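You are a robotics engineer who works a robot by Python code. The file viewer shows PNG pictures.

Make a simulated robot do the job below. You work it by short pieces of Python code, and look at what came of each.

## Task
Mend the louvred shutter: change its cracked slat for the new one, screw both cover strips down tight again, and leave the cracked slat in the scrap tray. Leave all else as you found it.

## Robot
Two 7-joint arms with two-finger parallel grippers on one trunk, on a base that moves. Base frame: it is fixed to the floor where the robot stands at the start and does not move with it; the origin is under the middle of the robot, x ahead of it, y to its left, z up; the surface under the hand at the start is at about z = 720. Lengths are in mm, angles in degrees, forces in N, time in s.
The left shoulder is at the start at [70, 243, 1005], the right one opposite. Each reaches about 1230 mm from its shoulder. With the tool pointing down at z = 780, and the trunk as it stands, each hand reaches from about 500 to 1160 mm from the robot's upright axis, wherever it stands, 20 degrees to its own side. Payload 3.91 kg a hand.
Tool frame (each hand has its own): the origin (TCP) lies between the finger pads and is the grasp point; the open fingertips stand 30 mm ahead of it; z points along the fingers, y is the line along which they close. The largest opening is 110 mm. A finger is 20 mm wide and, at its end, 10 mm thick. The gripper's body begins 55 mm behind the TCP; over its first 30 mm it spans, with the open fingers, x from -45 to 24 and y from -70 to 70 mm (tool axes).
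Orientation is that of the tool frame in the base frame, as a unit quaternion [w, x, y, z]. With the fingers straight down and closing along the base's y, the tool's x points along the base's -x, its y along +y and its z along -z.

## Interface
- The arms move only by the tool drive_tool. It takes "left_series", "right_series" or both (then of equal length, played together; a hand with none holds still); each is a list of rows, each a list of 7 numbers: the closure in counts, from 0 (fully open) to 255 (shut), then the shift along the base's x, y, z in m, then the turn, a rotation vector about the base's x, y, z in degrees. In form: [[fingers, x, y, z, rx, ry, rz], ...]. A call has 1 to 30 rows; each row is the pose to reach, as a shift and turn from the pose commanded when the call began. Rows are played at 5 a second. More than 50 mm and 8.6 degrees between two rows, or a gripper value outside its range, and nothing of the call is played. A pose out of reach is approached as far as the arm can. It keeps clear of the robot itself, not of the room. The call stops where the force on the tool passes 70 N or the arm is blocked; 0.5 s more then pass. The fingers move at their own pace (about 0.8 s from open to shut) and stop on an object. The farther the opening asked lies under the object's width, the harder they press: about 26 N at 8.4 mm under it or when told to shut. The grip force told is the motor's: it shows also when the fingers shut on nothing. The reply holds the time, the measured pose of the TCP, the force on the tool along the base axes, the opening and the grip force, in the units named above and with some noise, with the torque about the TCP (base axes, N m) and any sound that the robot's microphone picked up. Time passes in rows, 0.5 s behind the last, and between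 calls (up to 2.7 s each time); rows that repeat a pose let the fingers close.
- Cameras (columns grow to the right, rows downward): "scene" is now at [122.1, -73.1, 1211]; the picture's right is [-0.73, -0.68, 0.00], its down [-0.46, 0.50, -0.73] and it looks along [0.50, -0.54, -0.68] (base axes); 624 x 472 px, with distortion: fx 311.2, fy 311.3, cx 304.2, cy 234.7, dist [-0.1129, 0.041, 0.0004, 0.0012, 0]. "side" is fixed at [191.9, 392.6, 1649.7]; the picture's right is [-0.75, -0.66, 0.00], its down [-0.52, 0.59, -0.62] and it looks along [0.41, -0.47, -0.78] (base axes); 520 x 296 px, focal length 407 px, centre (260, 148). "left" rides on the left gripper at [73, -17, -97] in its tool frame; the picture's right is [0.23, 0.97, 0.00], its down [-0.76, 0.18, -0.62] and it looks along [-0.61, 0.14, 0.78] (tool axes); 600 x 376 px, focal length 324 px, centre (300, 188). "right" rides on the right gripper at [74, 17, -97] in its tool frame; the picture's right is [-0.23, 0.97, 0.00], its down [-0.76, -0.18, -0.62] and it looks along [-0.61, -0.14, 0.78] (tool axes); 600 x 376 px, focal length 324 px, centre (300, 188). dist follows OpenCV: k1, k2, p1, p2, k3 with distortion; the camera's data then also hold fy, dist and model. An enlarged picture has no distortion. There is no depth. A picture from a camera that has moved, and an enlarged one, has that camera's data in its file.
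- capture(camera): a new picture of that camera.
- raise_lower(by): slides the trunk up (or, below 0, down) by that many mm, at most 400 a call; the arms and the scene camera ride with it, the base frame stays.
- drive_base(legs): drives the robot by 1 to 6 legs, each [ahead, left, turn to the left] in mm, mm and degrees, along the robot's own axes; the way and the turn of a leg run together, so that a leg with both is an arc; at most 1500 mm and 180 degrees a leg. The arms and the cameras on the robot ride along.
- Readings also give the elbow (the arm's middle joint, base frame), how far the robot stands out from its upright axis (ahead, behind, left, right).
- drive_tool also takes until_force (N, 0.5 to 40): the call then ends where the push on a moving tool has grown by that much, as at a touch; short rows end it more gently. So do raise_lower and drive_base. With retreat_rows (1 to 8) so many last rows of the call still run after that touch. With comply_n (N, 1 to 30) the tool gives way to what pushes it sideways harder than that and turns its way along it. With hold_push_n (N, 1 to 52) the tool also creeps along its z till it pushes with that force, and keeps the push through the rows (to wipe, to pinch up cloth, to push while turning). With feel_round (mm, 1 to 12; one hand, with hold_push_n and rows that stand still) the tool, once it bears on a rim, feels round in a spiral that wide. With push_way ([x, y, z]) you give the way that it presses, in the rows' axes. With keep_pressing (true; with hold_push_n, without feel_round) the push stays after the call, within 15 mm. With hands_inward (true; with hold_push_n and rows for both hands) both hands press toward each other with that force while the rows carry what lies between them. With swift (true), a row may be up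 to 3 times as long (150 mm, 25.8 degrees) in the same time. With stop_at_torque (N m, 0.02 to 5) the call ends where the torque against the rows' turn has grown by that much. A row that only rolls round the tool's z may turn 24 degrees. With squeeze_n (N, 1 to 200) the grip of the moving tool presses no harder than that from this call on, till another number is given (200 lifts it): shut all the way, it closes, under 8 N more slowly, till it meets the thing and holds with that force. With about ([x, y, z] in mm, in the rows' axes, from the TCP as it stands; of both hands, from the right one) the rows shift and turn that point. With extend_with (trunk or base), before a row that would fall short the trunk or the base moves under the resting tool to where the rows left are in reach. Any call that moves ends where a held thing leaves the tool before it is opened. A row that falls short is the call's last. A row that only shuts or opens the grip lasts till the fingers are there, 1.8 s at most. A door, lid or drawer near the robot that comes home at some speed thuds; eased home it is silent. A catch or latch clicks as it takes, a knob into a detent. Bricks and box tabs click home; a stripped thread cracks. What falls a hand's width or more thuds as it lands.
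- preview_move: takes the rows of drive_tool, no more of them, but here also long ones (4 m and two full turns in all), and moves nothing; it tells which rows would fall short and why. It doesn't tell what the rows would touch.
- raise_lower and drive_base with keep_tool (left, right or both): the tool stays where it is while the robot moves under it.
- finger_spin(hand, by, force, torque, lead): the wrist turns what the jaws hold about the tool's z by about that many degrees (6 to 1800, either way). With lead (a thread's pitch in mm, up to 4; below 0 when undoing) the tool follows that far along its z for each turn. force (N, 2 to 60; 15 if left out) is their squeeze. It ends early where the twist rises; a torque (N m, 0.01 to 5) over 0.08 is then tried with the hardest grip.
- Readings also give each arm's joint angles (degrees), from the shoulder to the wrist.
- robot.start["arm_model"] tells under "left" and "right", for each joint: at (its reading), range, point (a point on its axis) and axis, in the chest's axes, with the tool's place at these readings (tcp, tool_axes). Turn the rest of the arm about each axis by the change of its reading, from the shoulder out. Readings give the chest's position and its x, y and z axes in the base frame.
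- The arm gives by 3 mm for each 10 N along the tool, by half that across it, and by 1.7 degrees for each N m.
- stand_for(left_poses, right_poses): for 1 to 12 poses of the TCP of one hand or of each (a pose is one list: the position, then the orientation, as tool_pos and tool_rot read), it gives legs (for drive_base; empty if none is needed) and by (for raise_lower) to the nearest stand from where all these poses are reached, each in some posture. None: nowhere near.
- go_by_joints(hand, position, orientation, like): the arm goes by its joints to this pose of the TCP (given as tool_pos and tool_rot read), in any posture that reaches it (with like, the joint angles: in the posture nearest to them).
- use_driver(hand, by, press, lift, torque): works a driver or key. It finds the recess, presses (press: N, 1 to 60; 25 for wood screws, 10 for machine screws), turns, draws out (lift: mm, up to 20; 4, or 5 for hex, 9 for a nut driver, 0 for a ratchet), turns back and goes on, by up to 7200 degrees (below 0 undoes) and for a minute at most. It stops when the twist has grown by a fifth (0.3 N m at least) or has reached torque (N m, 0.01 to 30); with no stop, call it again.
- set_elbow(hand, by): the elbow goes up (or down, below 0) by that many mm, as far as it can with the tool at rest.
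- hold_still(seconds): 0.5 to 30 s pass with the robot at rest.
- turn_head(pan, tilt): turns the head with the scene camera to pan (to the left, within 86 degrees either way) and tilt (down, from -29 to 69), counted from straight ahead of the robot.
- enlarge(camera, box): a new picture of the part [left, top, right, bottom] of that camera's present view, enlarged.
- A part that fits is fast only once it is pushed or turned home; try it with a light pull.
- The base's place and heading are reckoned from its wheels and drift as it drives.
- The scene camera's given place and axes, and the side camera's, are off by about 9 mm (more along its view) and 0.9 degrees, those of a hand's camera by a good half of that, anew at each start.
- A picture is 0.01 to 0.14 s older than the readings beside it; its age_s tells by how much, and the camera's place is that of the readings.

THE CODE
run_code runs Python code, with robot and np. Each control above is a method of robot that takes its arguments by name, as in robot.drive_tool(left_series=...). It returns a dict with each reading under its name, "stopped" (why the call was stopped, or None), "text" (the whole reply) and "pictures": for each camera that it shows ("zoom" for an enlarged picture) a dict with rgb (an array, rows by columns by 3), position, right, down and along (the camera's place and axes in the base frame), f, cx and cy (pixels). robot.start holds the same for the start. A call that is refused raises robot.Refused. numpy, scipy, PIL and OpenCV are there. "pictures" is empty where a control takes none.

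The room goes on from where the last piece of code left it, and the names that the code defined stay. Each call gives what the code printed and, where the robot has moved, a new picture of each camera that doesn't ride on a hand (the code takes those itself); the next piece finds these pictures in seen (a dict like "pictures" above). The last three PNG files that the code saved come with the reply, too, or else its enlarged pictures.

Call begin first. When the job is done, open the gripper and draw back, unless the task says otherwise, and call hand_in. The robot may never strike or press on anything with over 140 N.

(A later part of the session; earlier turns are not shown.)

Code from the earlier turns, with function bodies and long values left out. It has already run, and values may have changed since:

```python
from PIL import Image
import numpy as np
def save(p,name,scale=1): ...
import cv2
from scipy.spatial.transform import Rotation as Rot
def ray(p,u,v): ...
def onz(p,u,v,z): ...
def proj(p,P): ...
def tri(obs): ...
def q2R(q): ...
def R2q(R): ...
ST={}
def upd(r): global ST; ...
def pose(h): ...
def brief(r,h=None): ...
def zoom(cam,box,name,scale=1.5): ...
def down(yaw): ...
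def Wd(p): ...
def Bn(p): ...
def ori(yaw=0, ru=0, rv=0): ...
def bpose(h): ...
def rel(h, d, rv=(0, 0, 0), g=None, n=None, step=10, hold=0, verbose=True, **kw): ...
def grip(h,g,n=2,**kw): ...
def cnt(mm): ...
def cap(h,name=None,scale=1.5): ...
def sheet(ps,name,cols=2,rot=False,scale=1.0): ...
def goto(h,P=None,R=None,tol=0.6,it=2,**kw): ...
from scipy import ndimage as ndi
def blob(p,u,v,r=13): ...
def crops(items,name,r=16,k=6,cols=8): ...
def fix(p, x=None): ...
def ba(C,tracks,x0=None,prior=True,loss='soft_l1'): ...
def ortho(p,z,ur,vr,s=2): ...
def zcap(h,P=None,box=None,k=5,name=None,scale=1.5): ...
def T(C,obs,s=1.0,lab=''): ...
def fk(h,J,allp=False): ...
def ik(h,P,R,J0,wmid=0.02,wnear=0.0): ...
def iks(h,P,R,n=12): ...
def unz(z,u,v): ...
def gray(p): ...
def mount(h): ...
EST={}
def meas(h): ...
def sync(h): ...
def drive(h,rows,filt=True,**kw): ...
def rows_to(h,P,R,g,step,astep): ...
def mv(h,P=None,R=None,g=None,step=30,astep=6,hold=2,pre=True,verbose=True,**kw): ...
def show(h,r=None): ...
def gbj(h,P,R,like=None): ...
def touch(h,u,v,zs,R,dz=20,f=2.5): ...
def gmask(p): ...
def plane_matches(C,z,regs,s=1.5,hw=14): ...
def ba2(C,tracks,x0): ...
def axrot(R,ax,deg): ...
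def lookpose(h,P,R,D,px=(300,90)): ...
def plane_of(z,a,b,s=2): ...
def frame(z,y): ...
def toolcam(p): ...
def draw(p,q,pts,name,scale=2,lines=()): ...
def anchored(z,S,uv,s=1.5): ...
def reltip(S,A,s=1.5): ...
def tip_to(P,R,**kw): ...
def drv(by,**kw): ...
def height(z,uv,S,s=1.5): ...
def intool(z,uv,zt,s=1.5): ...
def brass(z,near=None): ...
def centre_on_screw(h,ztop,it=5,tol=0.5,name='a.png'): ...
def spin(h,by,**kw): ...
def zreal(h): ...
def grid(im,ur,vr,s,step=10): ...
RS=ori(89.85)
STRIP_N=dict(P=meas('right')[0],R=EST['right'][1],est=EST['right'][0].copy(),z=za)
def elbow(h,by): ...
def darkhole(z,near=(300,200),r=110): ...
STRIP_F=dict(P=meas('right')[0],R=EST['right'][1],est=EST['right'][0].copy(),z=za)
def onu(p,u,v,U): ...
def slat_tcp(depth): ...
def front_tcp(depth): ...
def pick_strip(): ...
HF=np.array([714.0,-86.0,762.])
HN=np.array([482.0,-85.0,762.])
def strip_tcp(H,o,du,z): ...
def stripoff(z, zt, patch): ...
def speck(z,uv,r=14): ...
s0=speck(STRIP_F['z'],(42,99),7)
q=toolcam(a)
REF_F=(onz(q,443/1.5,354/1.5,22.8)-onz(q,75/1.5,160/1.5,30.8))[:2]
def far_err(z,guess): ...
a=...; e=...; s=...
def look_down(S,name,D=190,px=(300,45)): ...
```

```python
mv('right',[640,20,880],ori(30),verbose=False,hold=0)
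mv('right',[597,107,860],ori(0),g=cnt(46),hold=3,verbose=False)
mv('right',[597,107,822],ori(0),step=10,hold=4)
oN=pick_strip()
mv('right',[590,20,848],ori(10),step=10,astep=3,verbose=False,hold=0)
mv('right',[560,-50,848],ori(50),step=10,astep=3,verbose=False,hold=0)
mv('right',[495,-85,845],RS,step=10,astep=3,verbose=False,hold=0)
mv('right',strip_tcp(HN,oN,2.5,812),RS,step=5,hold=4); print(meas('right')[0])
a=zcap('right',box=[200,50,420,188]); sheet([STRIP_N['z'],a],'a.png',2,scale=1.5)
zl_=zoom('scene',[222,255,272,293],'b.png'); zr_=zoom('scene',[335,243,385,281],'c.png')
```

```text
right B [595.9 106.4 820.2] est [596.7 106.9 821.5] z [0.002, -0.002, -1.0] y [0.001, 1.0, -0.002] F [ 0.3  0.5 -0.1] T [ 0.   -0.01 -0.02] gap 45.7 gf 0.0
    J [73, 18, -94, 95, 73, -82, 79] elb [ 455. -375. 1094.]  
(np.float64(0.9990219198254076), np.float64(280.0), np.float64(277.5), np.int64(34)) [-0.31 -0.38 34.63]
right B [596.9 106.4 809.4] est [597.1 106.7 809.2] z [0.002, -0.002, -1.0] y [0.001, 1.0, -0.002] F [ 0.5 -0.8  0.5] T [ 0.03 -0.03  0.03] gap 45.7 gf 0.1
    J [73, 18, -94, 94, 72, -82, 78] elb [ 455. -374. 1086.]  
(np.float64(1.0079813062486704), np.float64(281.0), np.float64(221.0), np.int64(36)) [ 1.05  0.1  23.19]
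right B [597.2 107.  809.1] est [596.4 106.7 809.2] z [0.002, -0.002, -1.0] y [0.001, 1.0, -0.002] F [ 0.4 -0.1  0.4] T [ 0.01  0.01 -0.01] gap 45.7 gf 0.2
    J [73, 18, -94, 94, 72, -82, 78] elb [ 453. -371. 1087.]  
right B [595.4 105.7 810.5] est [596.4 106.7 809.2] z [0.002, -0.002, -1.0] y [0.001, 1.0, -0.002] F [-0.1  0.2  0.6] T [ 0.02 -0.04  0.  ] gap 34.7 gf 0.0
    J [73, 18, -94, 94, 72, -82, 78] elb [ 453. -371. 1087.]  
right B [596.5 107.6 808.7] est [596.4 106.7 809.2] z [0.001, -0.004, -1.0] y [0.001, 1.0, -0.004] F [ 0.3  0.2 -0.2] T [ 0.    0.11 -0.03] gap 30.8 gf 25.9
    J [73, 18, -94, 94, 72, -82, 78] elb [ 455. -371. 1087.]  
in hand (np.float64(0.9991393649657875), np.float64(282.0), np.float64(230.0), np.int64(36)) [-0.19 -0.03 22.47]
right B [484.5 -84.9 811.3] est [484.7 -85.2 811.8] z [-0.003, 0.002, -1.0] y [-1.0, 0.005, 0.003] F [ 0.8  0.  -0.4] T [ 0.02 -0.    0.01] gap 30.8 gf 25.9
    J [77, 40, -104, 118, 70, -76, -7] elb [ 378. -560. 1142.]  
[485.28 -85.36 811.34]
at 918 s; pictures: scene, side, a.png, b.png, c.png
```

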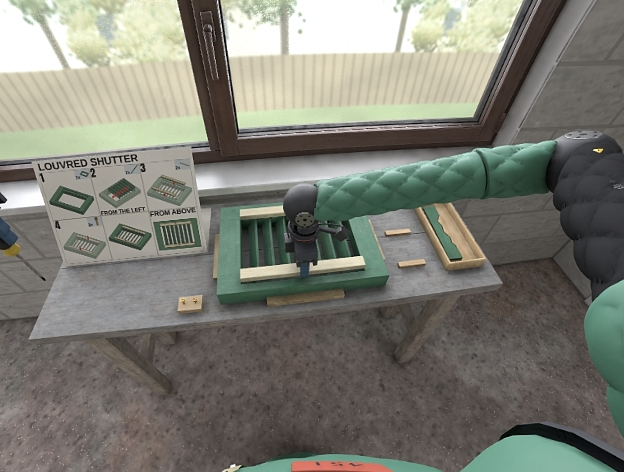

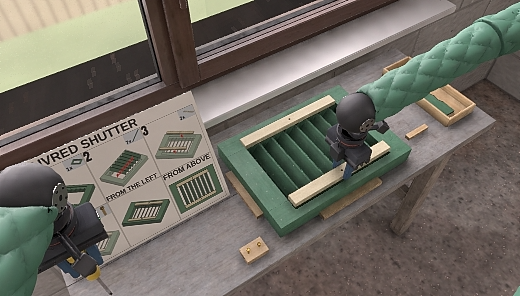

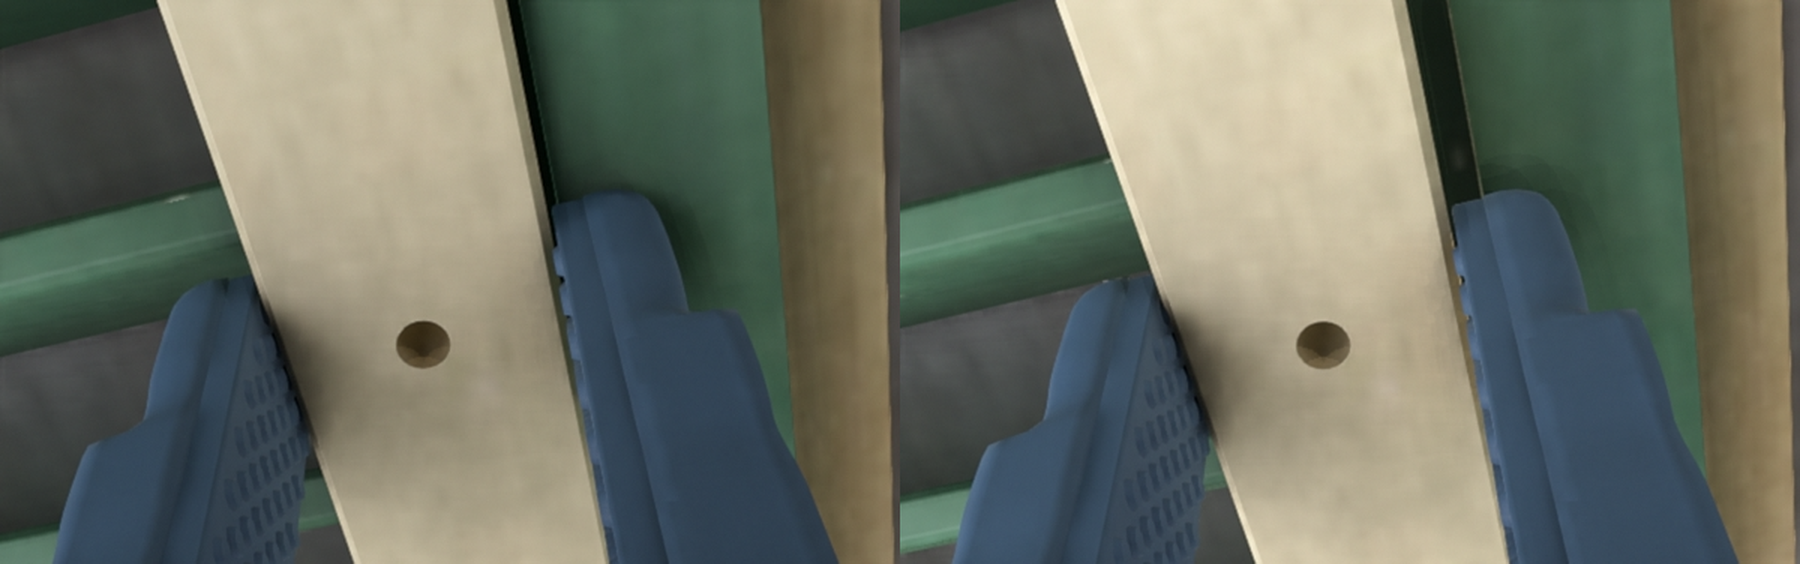

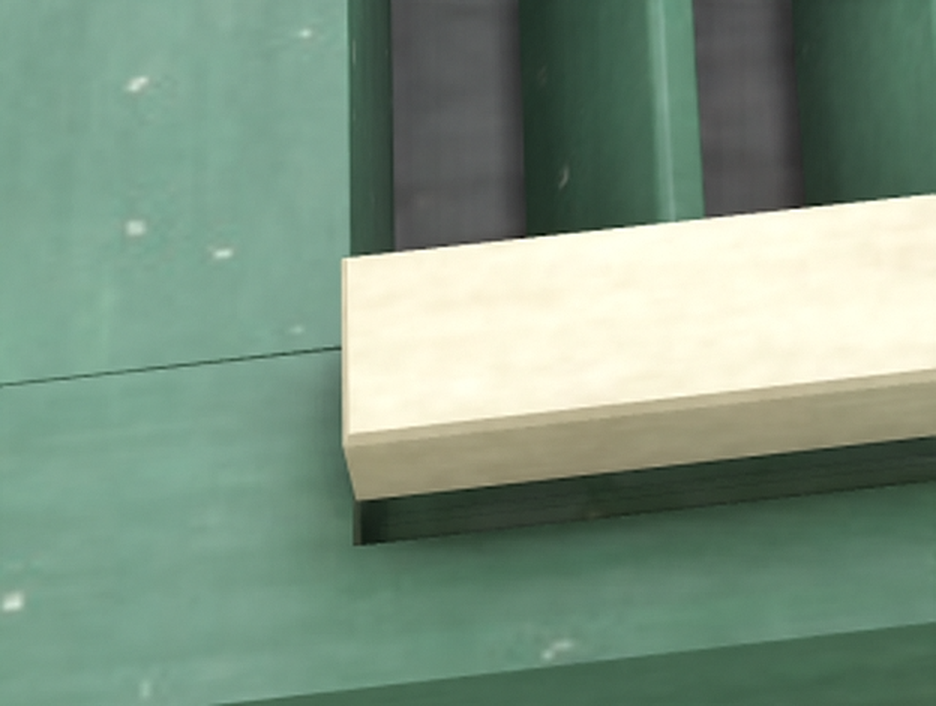

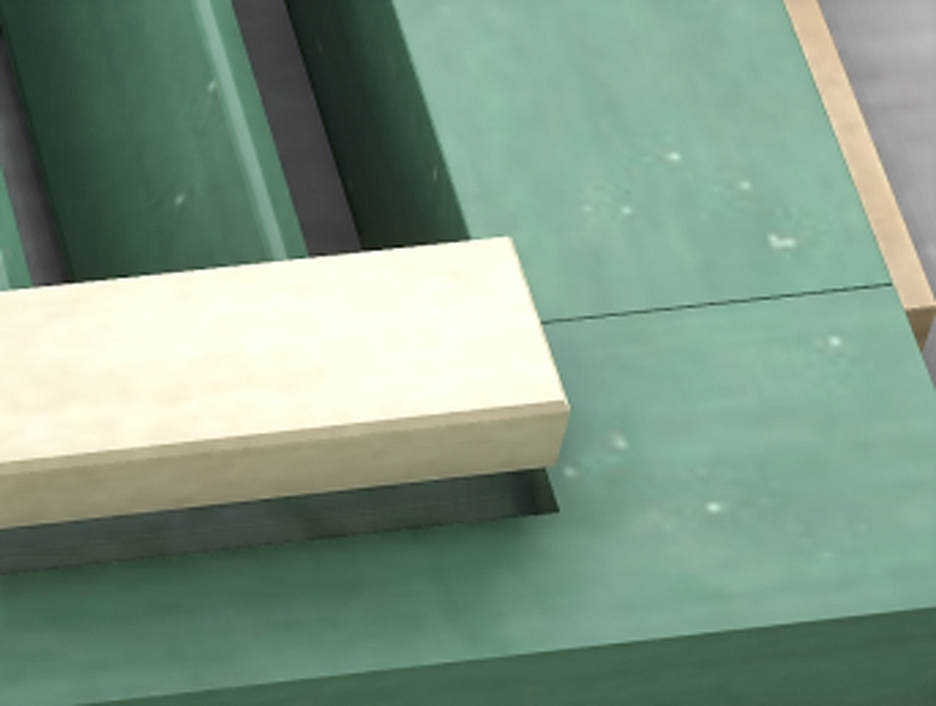

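```python
zb=zreal('right')-22.5-16
gl=onz(fix(zl_),354/1.5,545/1.5,770)-onz(fix(zl_),357/1.5,499/1.5,zb); gr=onz(fix(zr_),553/1.5,466/1.5,zb)-onz(fix(zr_),559/1.5,512/1.5,770)
print(gl,gr)
dv=(gl[1]-gr[1])/2
rel('right',[0,dv*0.8,-1.5],hold=3,filt=False)
r=rel('right',[0,0,-13],step=0.8,hold=1,until_force=3.5)
zl_=zoom('scene',[222,255,272,293],'b.png'); zr_=zoom('scene',[335,243,385,281],'c.png')
a=zcap('right',box=[200,50,420,188]); sheet([STRIP_N['z'],a],'a.png',2,scale=1.5)
```

```text
[-5.42  0.85 -3.09] [ 5.84 -0.2   3.09]
right B [485.5 -84.  810.9] est [484.7 -84.8 810.3] z [-0.003, 0.002, -1.0] y [-1.0, 0.005, 0.003] F [ 0.4  0.1 -1. ] T [-0.01 -0.01  0.02] gap 30.8 gf 26.0
    J [77, 40, -104, 118, 70, -76, -7] elb [ 379. -560. 1142.]  
right B [484.5 -85.7 803.2] est [485.  -85.4 803.4] z [-0.003, -0.0, -1.0] y [-1.0, 0.008, 0.003] F [-0.6  0.9 -1.2] T [-0.04 -0.01  0.  ] gap 30.8 gf 26.0
    J [77, 40, -104, 118, 70, -75, -7] elb [ 376. -561. 1136.] STOP stopped in row 12 (right hand): the force on the tool changed by as much as was asked; the commanded pose now
at 922 s; pictures: scene, side, b.png, c.png, a.png
```

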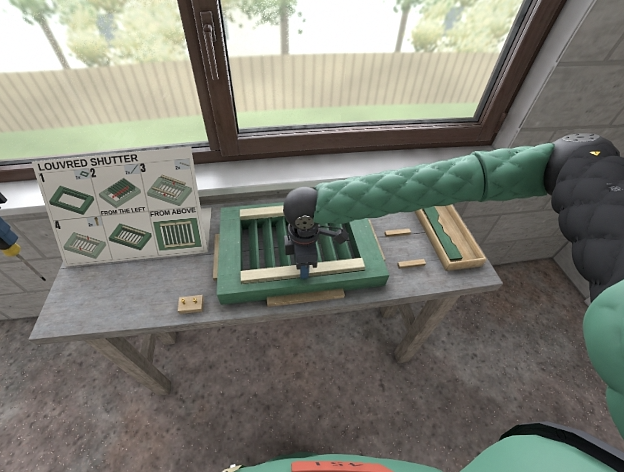

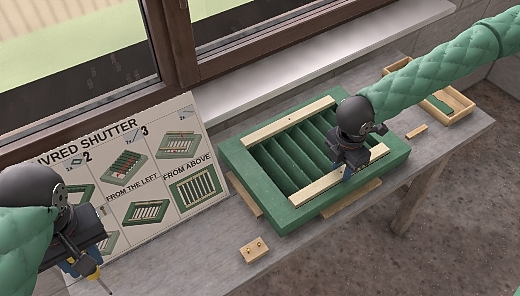

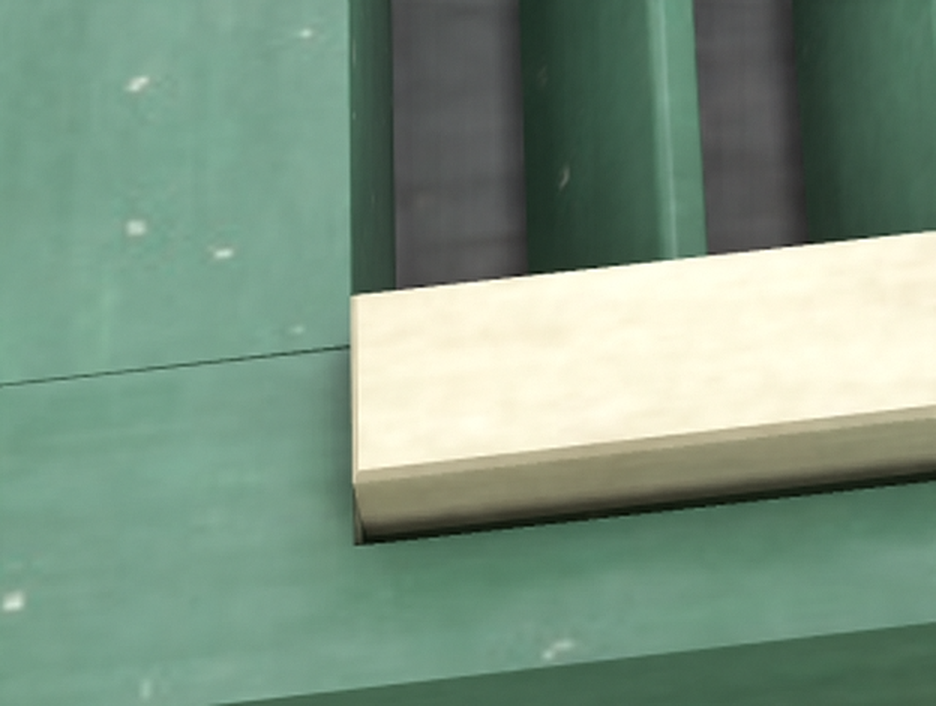

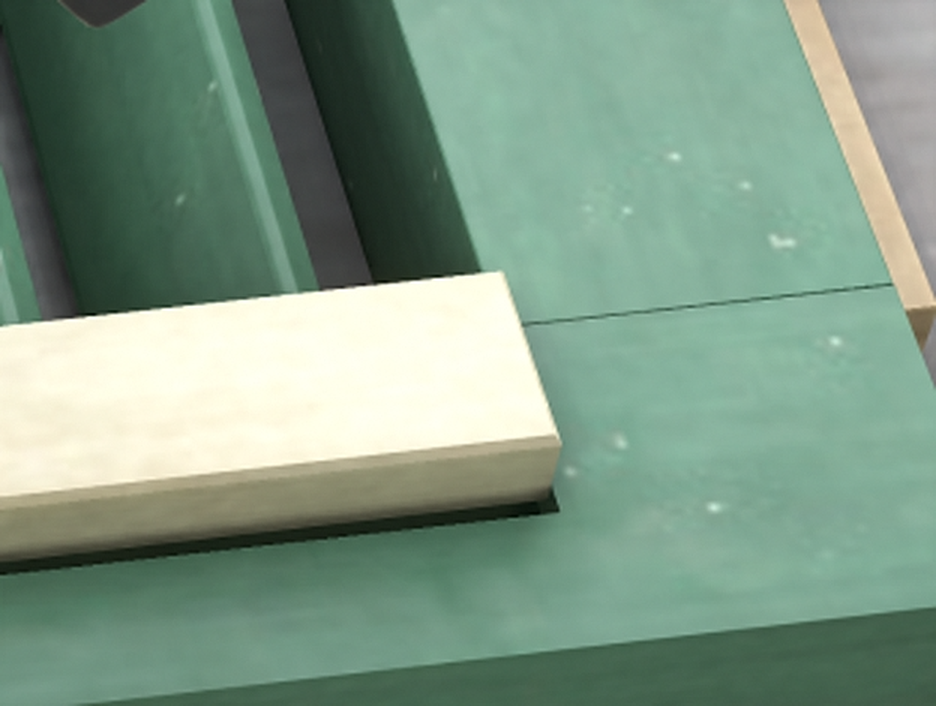

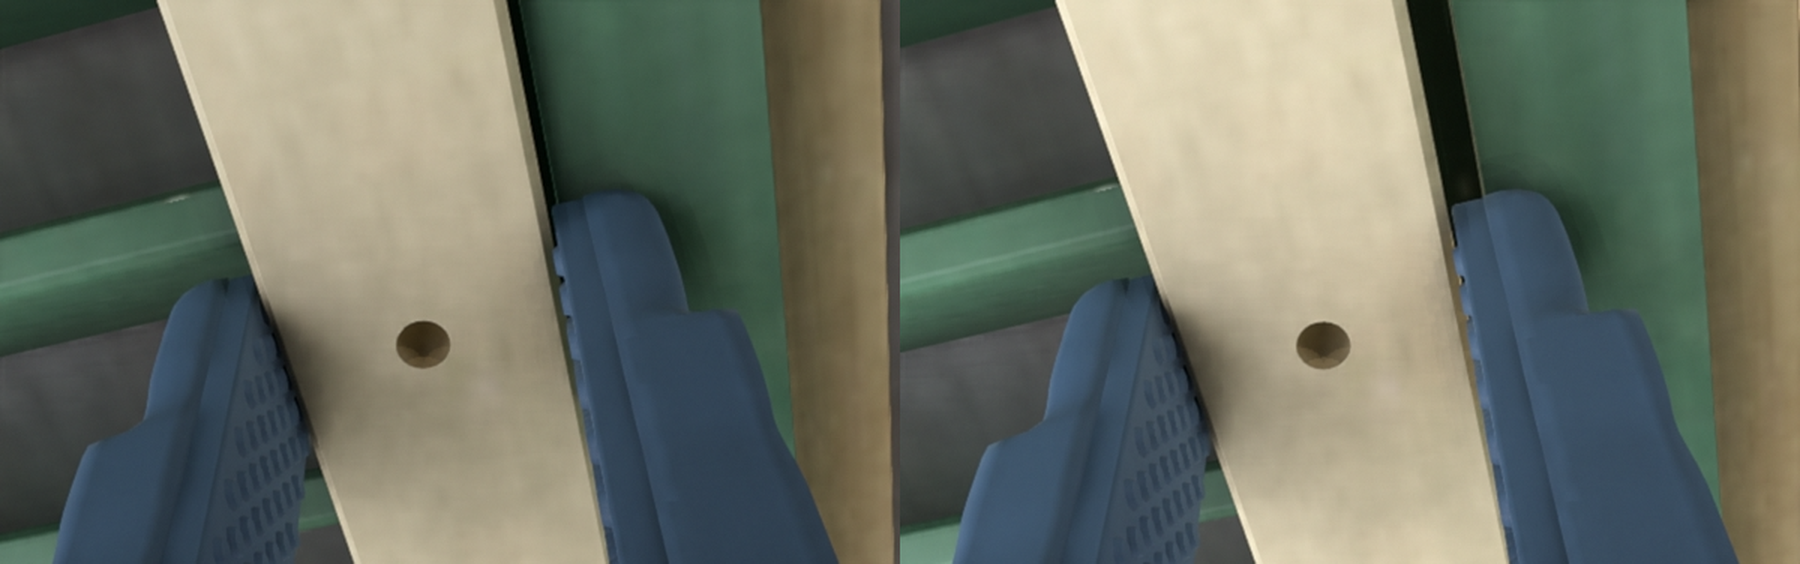

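```python
r=rel('right',[-1.5,0.4,-4],rv=[0,0,0.2],step=0.5,hold=1,until_force=5)
q=toolcam(a)
REF_N=(onz(q,362/1.3,303/1.3,22.3)-onz(q,146/1.3,178/1.3,22.3+19))[:2]; print(REF_N)
def near_err(z,guess):
    s=speck(z,guess,10); hb=darkhole(z,(280,230),70); q=toolcam(z)
    return (onz(q,hb[1],hb[2],22.5)-onz(q,s[0],s[1],22.5+19))[:2]-REF_N,s
a=zcap('right',box=[200,50,420,188]); e,s=near_err(a,(128,129)); print(e,s)
sheet([STRIP_N['z'],a],'a.png',2,scale=1.5)
zl_=zoom('scene',[222,255,272,293],'b.png'); zr_=zoom('scene',[335,243,385,281],'c.png')
```

```text
right B [482.5 -84.8 800.7] est [483.  -85.1 800.9] z [-0.003, 0.002, -1.0] y [-1.0, 0.008, 0.003] F [-0.5 -0.2 -1.1] T [ 0.   -0.01 -0.04] gap 30.8 gf 25.9
    J [76, 40, -104, 118, 69, -75, -7] elb [ 379. -558. 1137.] STOP stopped in row 10 (right hand): the force on the tool changed by as much as was asked; the commanded pose now  
[-14.59  25.9 ]
[-0.54 -1.94] (np.float64(125.5), np.float64(128.5))
at 925 s; pictures: scene, side, a.png, b.png, c.png
```

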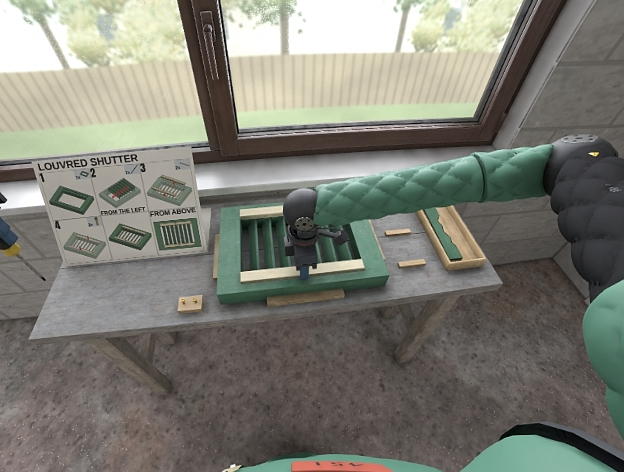

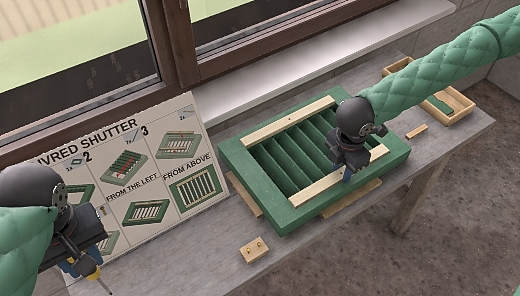

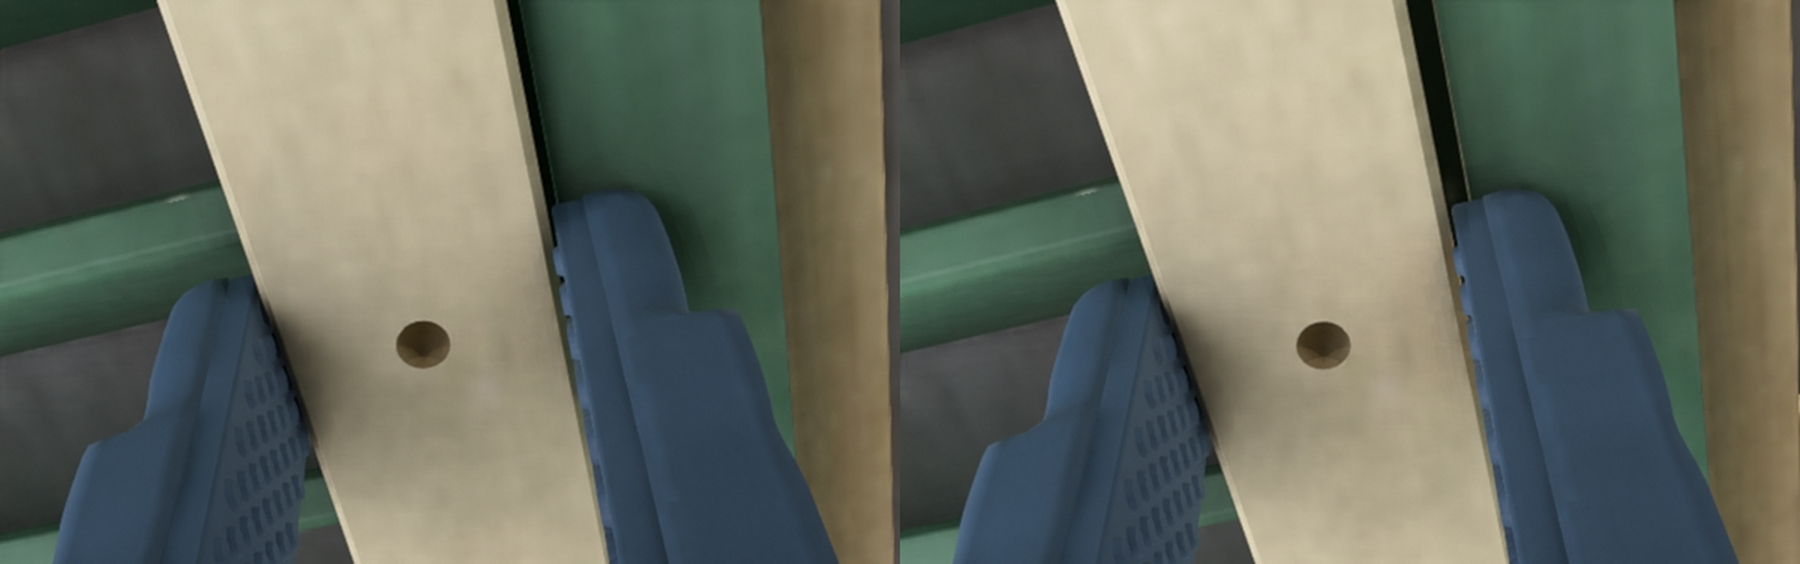

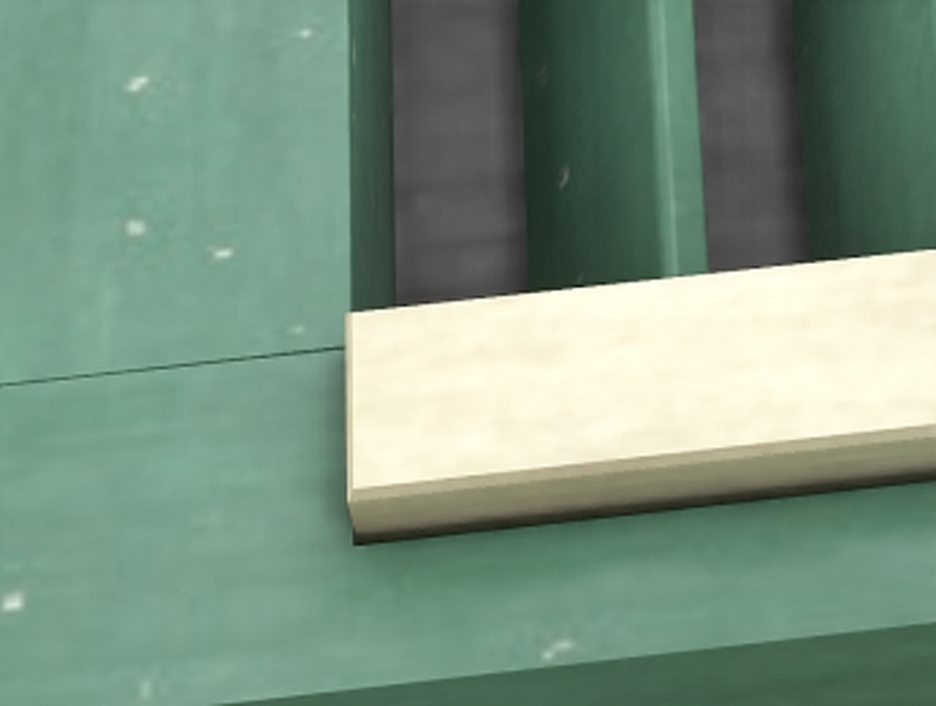

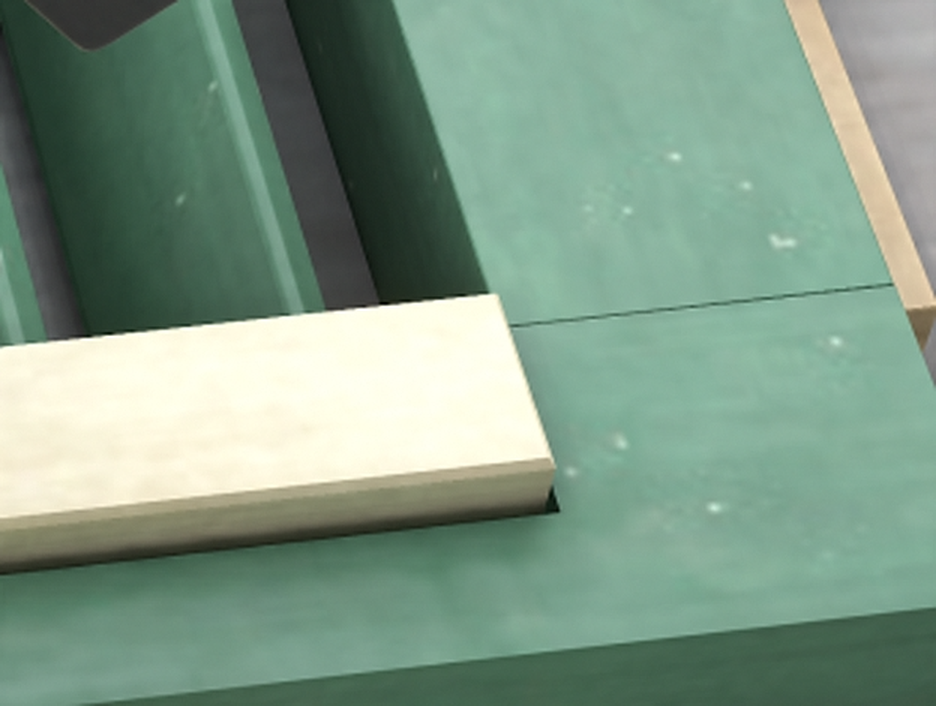

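```python
for i in range(6):
    if np.hypot(*e)<0.45: break
    d=-RS.apply([e[0],e[1],0])*0.75; rel('right',[d[0],d[1],0],n=2,hold=3,filt=False,verbose=False)
    a=zcap('right',box=[200,50,420,188]); e,s=near_err(a,s); print(e,s,Bn(ST['right_wrist_force']))
grip('right',cnt(46),n=3)
rel('right',[0,0,30],step=5,hold=1,verbose=False)
z=look_down(HN,'a.png')
zoom('scene',[205,180,400,325],'b.png')
```

```text
[-0.4  -0.25] (np.float64(116.5), np.float64(131.5)) [-0.17 -0.15  1.5 ]
[ 0.3  -0.07] (np.float64(116.5), np.float64(135.5)) [ 1.22  2.4  -2.2 ]
right B [482.1 -85.3 800.2] est [481.4 -85.8 800.9] z [-0.002, 0.004, -1.0] y [-1.0, 0.005, 0.002] F [0.1 0.5 0.3] T [-0.   -0.03 -0.02] gap 45.6 gf 0.0
    J [76, 40, -104, 118, 69, -75, -7] elb [ 376. -559. 1133.]  
cam [482.82 -84.08 968.38]
at 931 s; pictures: scene, side, a.png, b.png
```

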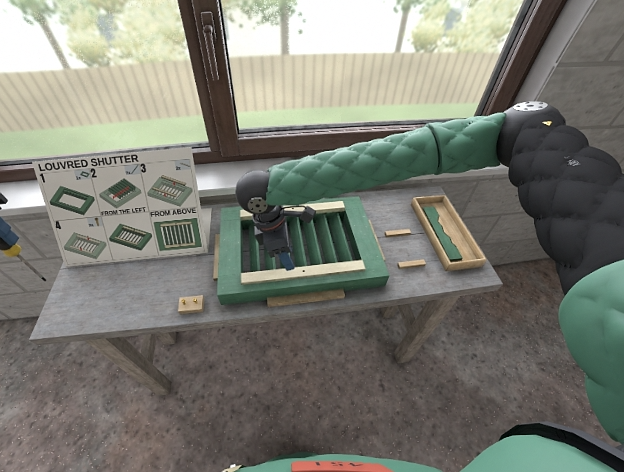

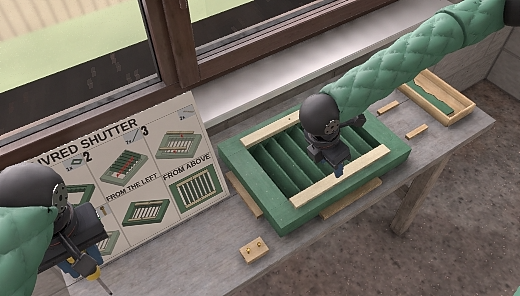

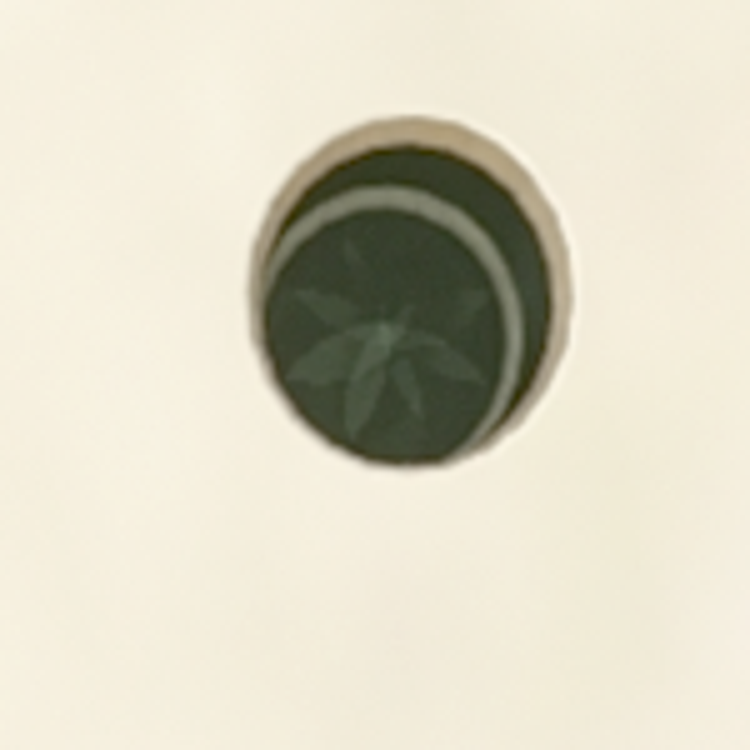

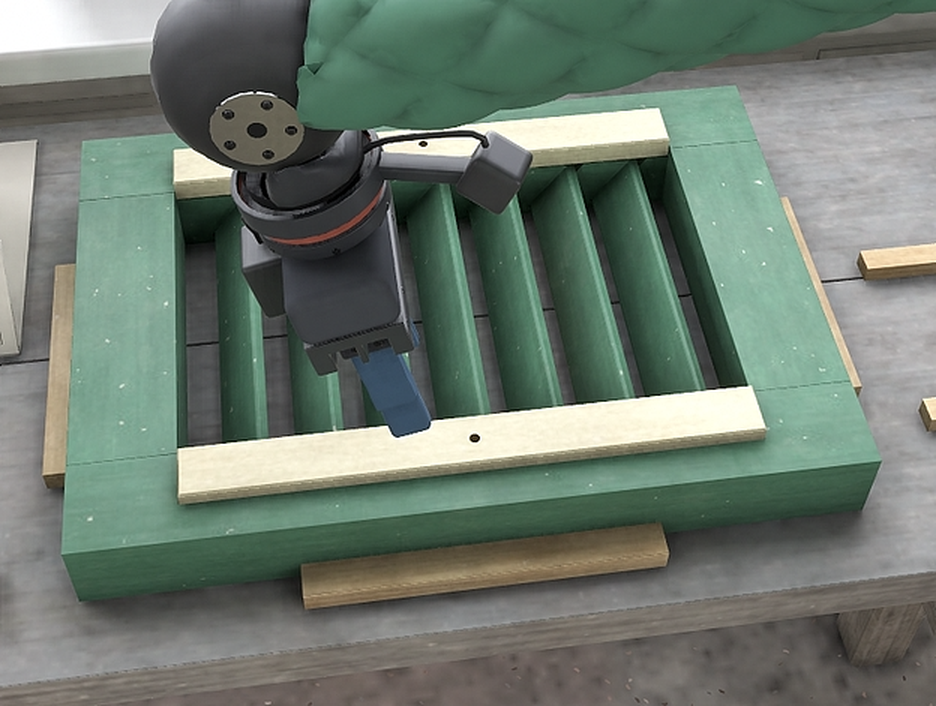

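```python
mv('right',[470,100,880],ori(90),g=cnt(24),verbose=False,hold=0)
mv('right',[449,209,830],ori(90),hold=4,verbose=False)
za=zcap('right',[449,209,745],k=5,name='a.png')
mv('right',[455,209,830],ori(0),hold=4,verbose=False)
zb=zcap('right',[449,209,745],k=5,name='b.png')
```

```text
at 939 s; pictures: scene, side, a.png, b.png
```

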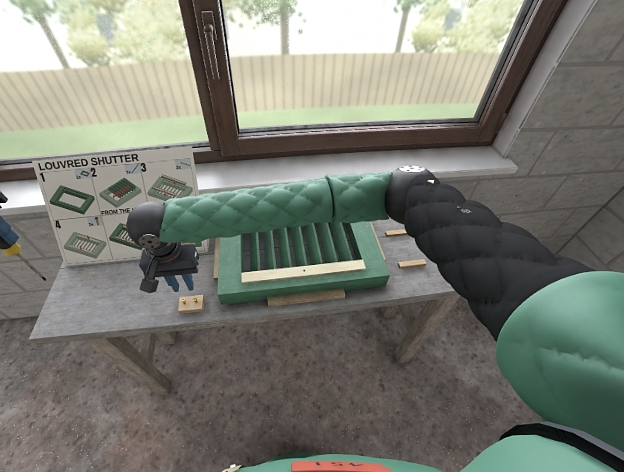

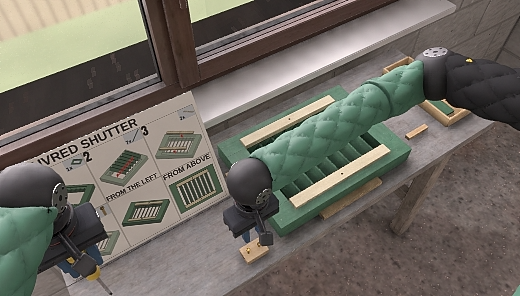

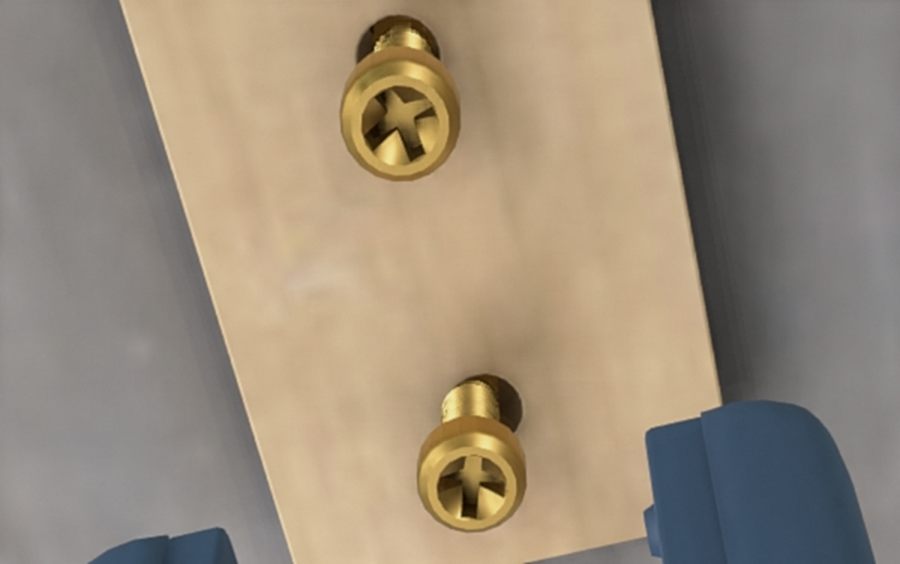

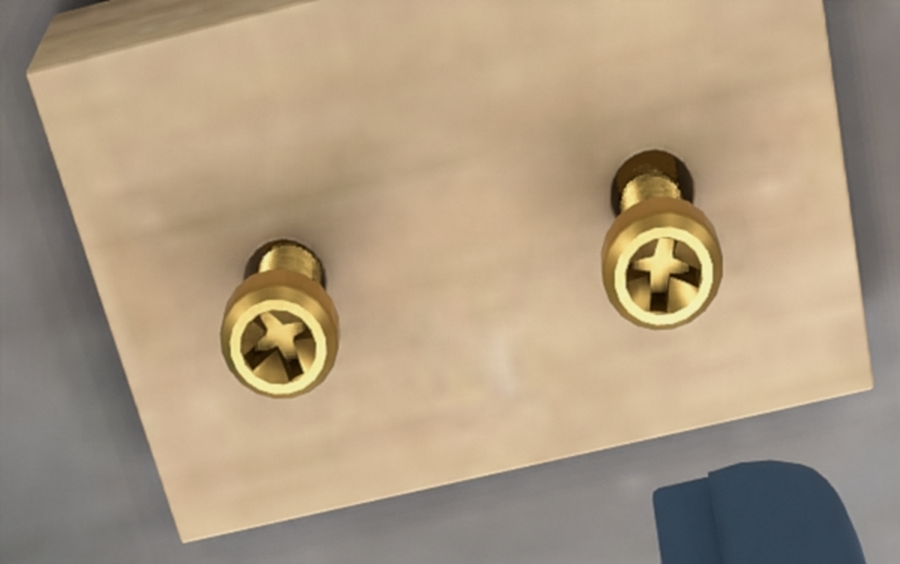

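```python
for lab,(ha,hb_,oa,ob) in dict(s1=((401,126),(279,348),(398,54),(285,277)),s2=((472,487),(661,275),(484,411),(652,191))).items():
    Hd,e=tri([(fix(za),ha[0]/1.5,ha[1]/1.5),(fix(zb),hb_[0]/1.5,hb_[1]/1.5)]); Ho,e2=tri([(fix(za),oa[0]/1.5,oa[1]/1.5),(fix(zb),ob[0]/1.5,ob[1]/1.5)]); print(lab,Hd,Ho,Hd-Ho,e,e2)
def brass(z,near=None):
    im=cv2.GaussianBlur(z['rgb'],(0,0),1).astype(float); s=(im[...,0]-im[...,2])/(im[...,0]+8)
    m=(s>0.45)&(im[...,0]>im[...,1])
    m=ndi.binary_opening(ndi.binary_fill_holes(ndi.binary_closing(m,iterations=4)),iterations=3)
    l,n=ndi.label(m); cs=[(np.hypot(*(np.array(ndi.center_of_mass(l==k))-[200,270])),k) for k in range(1,n+1) if (l==k).sum()>1500]; k=min(cs)[1]
    ys,xs=np.nonzero(l==k); hull=cv2.convexHull(np.c_[xs,ys].astype(np.int32))
    H=np.zeros(m.shape,np.uint8); cv2.fillConvexPoly(H,hull,1); w=H.sum(1); yb=np.nonzero(w)[0].max(); wm=w.max()
    rows=np.nonzero(w>0.93*wm)[0]; xc=np.mean([np.nonzero(H[y])[0].mean() for y in rows])
    return xc+0.5, yb+1-0.5*wm*0.98, wm
mv('right',[449.2,194.5,810],ori(90),hold=3,verbose=False)
mv('right',[449.2,194.5,786],ori(90),step=6,hold=3)
o=centre_on_screw('right',750.5,it=2,tol=1.0)
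mv('right',[*EST['right'][0][:2],774.3],ori(90),step=2,until_force=3,pre=False)
o=centre_on_screw('right',750.5,it=4,tol=0.8)
```

```text
s1 [449.66 195.08 747.54] [449.99 194.47 731.14] [-0.33  0.62 16.4 ] [0.15, 0.15] [0.2, 0.2]
s2 [451.1  224.58 747.64] [450.01 224.99 732.13] [ 1.09 -0.41 15.5 ] [0.31, 0.31] [0.32, 0.32]
right B [448.6 193.4 785.5] est [449.2 194.2 785.9] z [0.003, 0.0, -1.0] y [-1.0, 0.002, -0.003] F [-0.2 -0.5  0.5] T [ 0.03  0.02 -0.01] gap 23.8 gf 0.1
    J [74, 10, -102, 103, 70, -79, 8] elb [ 467. -296. 1087.]  
  off [-1.26  0.68 36.43] w 80
  off [-0.33  0.33 36.49] w 80
right B [449.8 195.3 774.9] est [449.1 195.  774.5] z [0.003, 0.0, -1.0] y [-1.0, 0.002, -0.003] F [-0.  -0.3  0.1] T [-0.01 -0.02  0.  ] gap 23.8 gf 0.0
    J [73, 10, -103, 103, 69, -79, 7] elb [ 465. -296. 1080.]  
  off [-0.53  0.74 25.49] w 87
  off [ 0.55  0.23 25.08] w 87
at 948 s; pictures: scene, side, a.png
```

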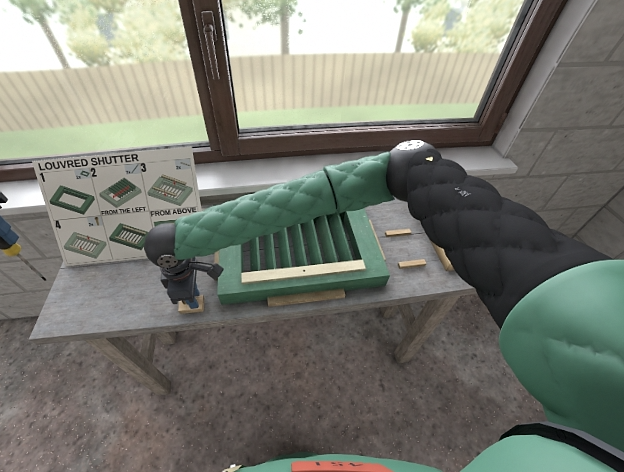

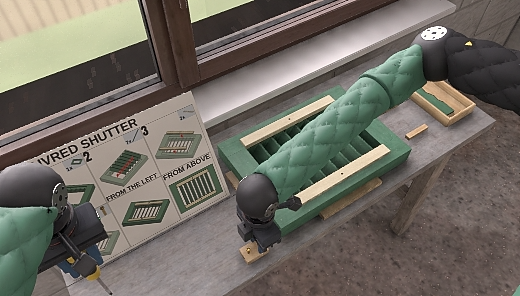

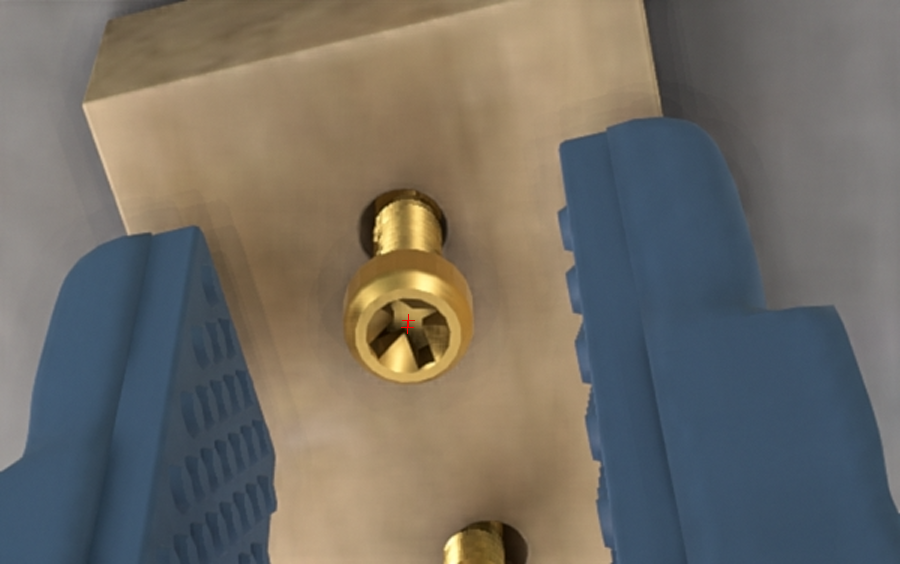

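```python
grip('right',cnt(14),n=2); grip('right',255,n=6,squeeze_n=18)
a=zcap('right',box=[240,60,380,168])
rel('right',[0,0,22],step=1.5,hold=1,until_force=4)
b=zcap('right',box=[240,60,380,168])
rel('right',[0,0,60],step=8,verbose=False)
mv('right',[*HN[:2],858],ori(90),step=15,verbose=False)
mv('right',[*HN[:2],838],ori(90),step=5,hold=4)
c=zcap('right',box=[240,60,380,168]); sheet([a,b,c],'a.png',2,scale=1.3); zt=zreal('right')-778; print(zt)
zoom('scene',[280,245,330,283],'b.png')
```

```text
right B [447.9 195.6 774.2] est [448.6 195.3 774.5] z [0.0, 0.0, -1.0] y [-1.0, 0.002, 0.0] F [0.7 0.5 0.7] T [ 0.01 -0.01 -0.01] gap 13.6 gf 0.0
    J [73, 10, -103, 103, 69, -78, 7] elb [ 463. -297. 1080.]  
right B [448.2 195.6 773.9] est [448.6 195.3 774.5] z [0.0, 0.0, -1.0] y [-1.0, 0.005, 0.0] F [ 0.9 -0.2  0.2] T [ 0.    0.   -0.01] gap 8.1 gf 18.1
    J [73, 10, -103, 102, 69, -78, 7] elb [ 466. -297. 1080.]  
right B [448.2 195.3 796.9] est [448.6 195.3 796.5] z [0.0, 0.0, -1.0] y [-1.0, 0.005, 0.0] F [ 0.8 -0.6 -0.3] T [ 0.02  0.01 -0.03] gap 8.1 gf 17.7
    J [74, 10, -102, 104, 71, -80, 8] elb [ 469. -299. 1093.]  
right B [482.2 -82.8 838.4] est [482.  -84.7 837.8] z [-0.001, -0.002, -1.0] y [-1.0, -0.006, 0.001] F [-0.4  0.1  0.1] T [0.01 0.04 0.  ] gap 8.1 gf 17.8
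    J [79, 40, -103, 120, 72, -77, -7] elb [ 380. -564. 1155.]  
59.59607671957906
at 962 s; pictures: scene, side, a.png, b.png
```

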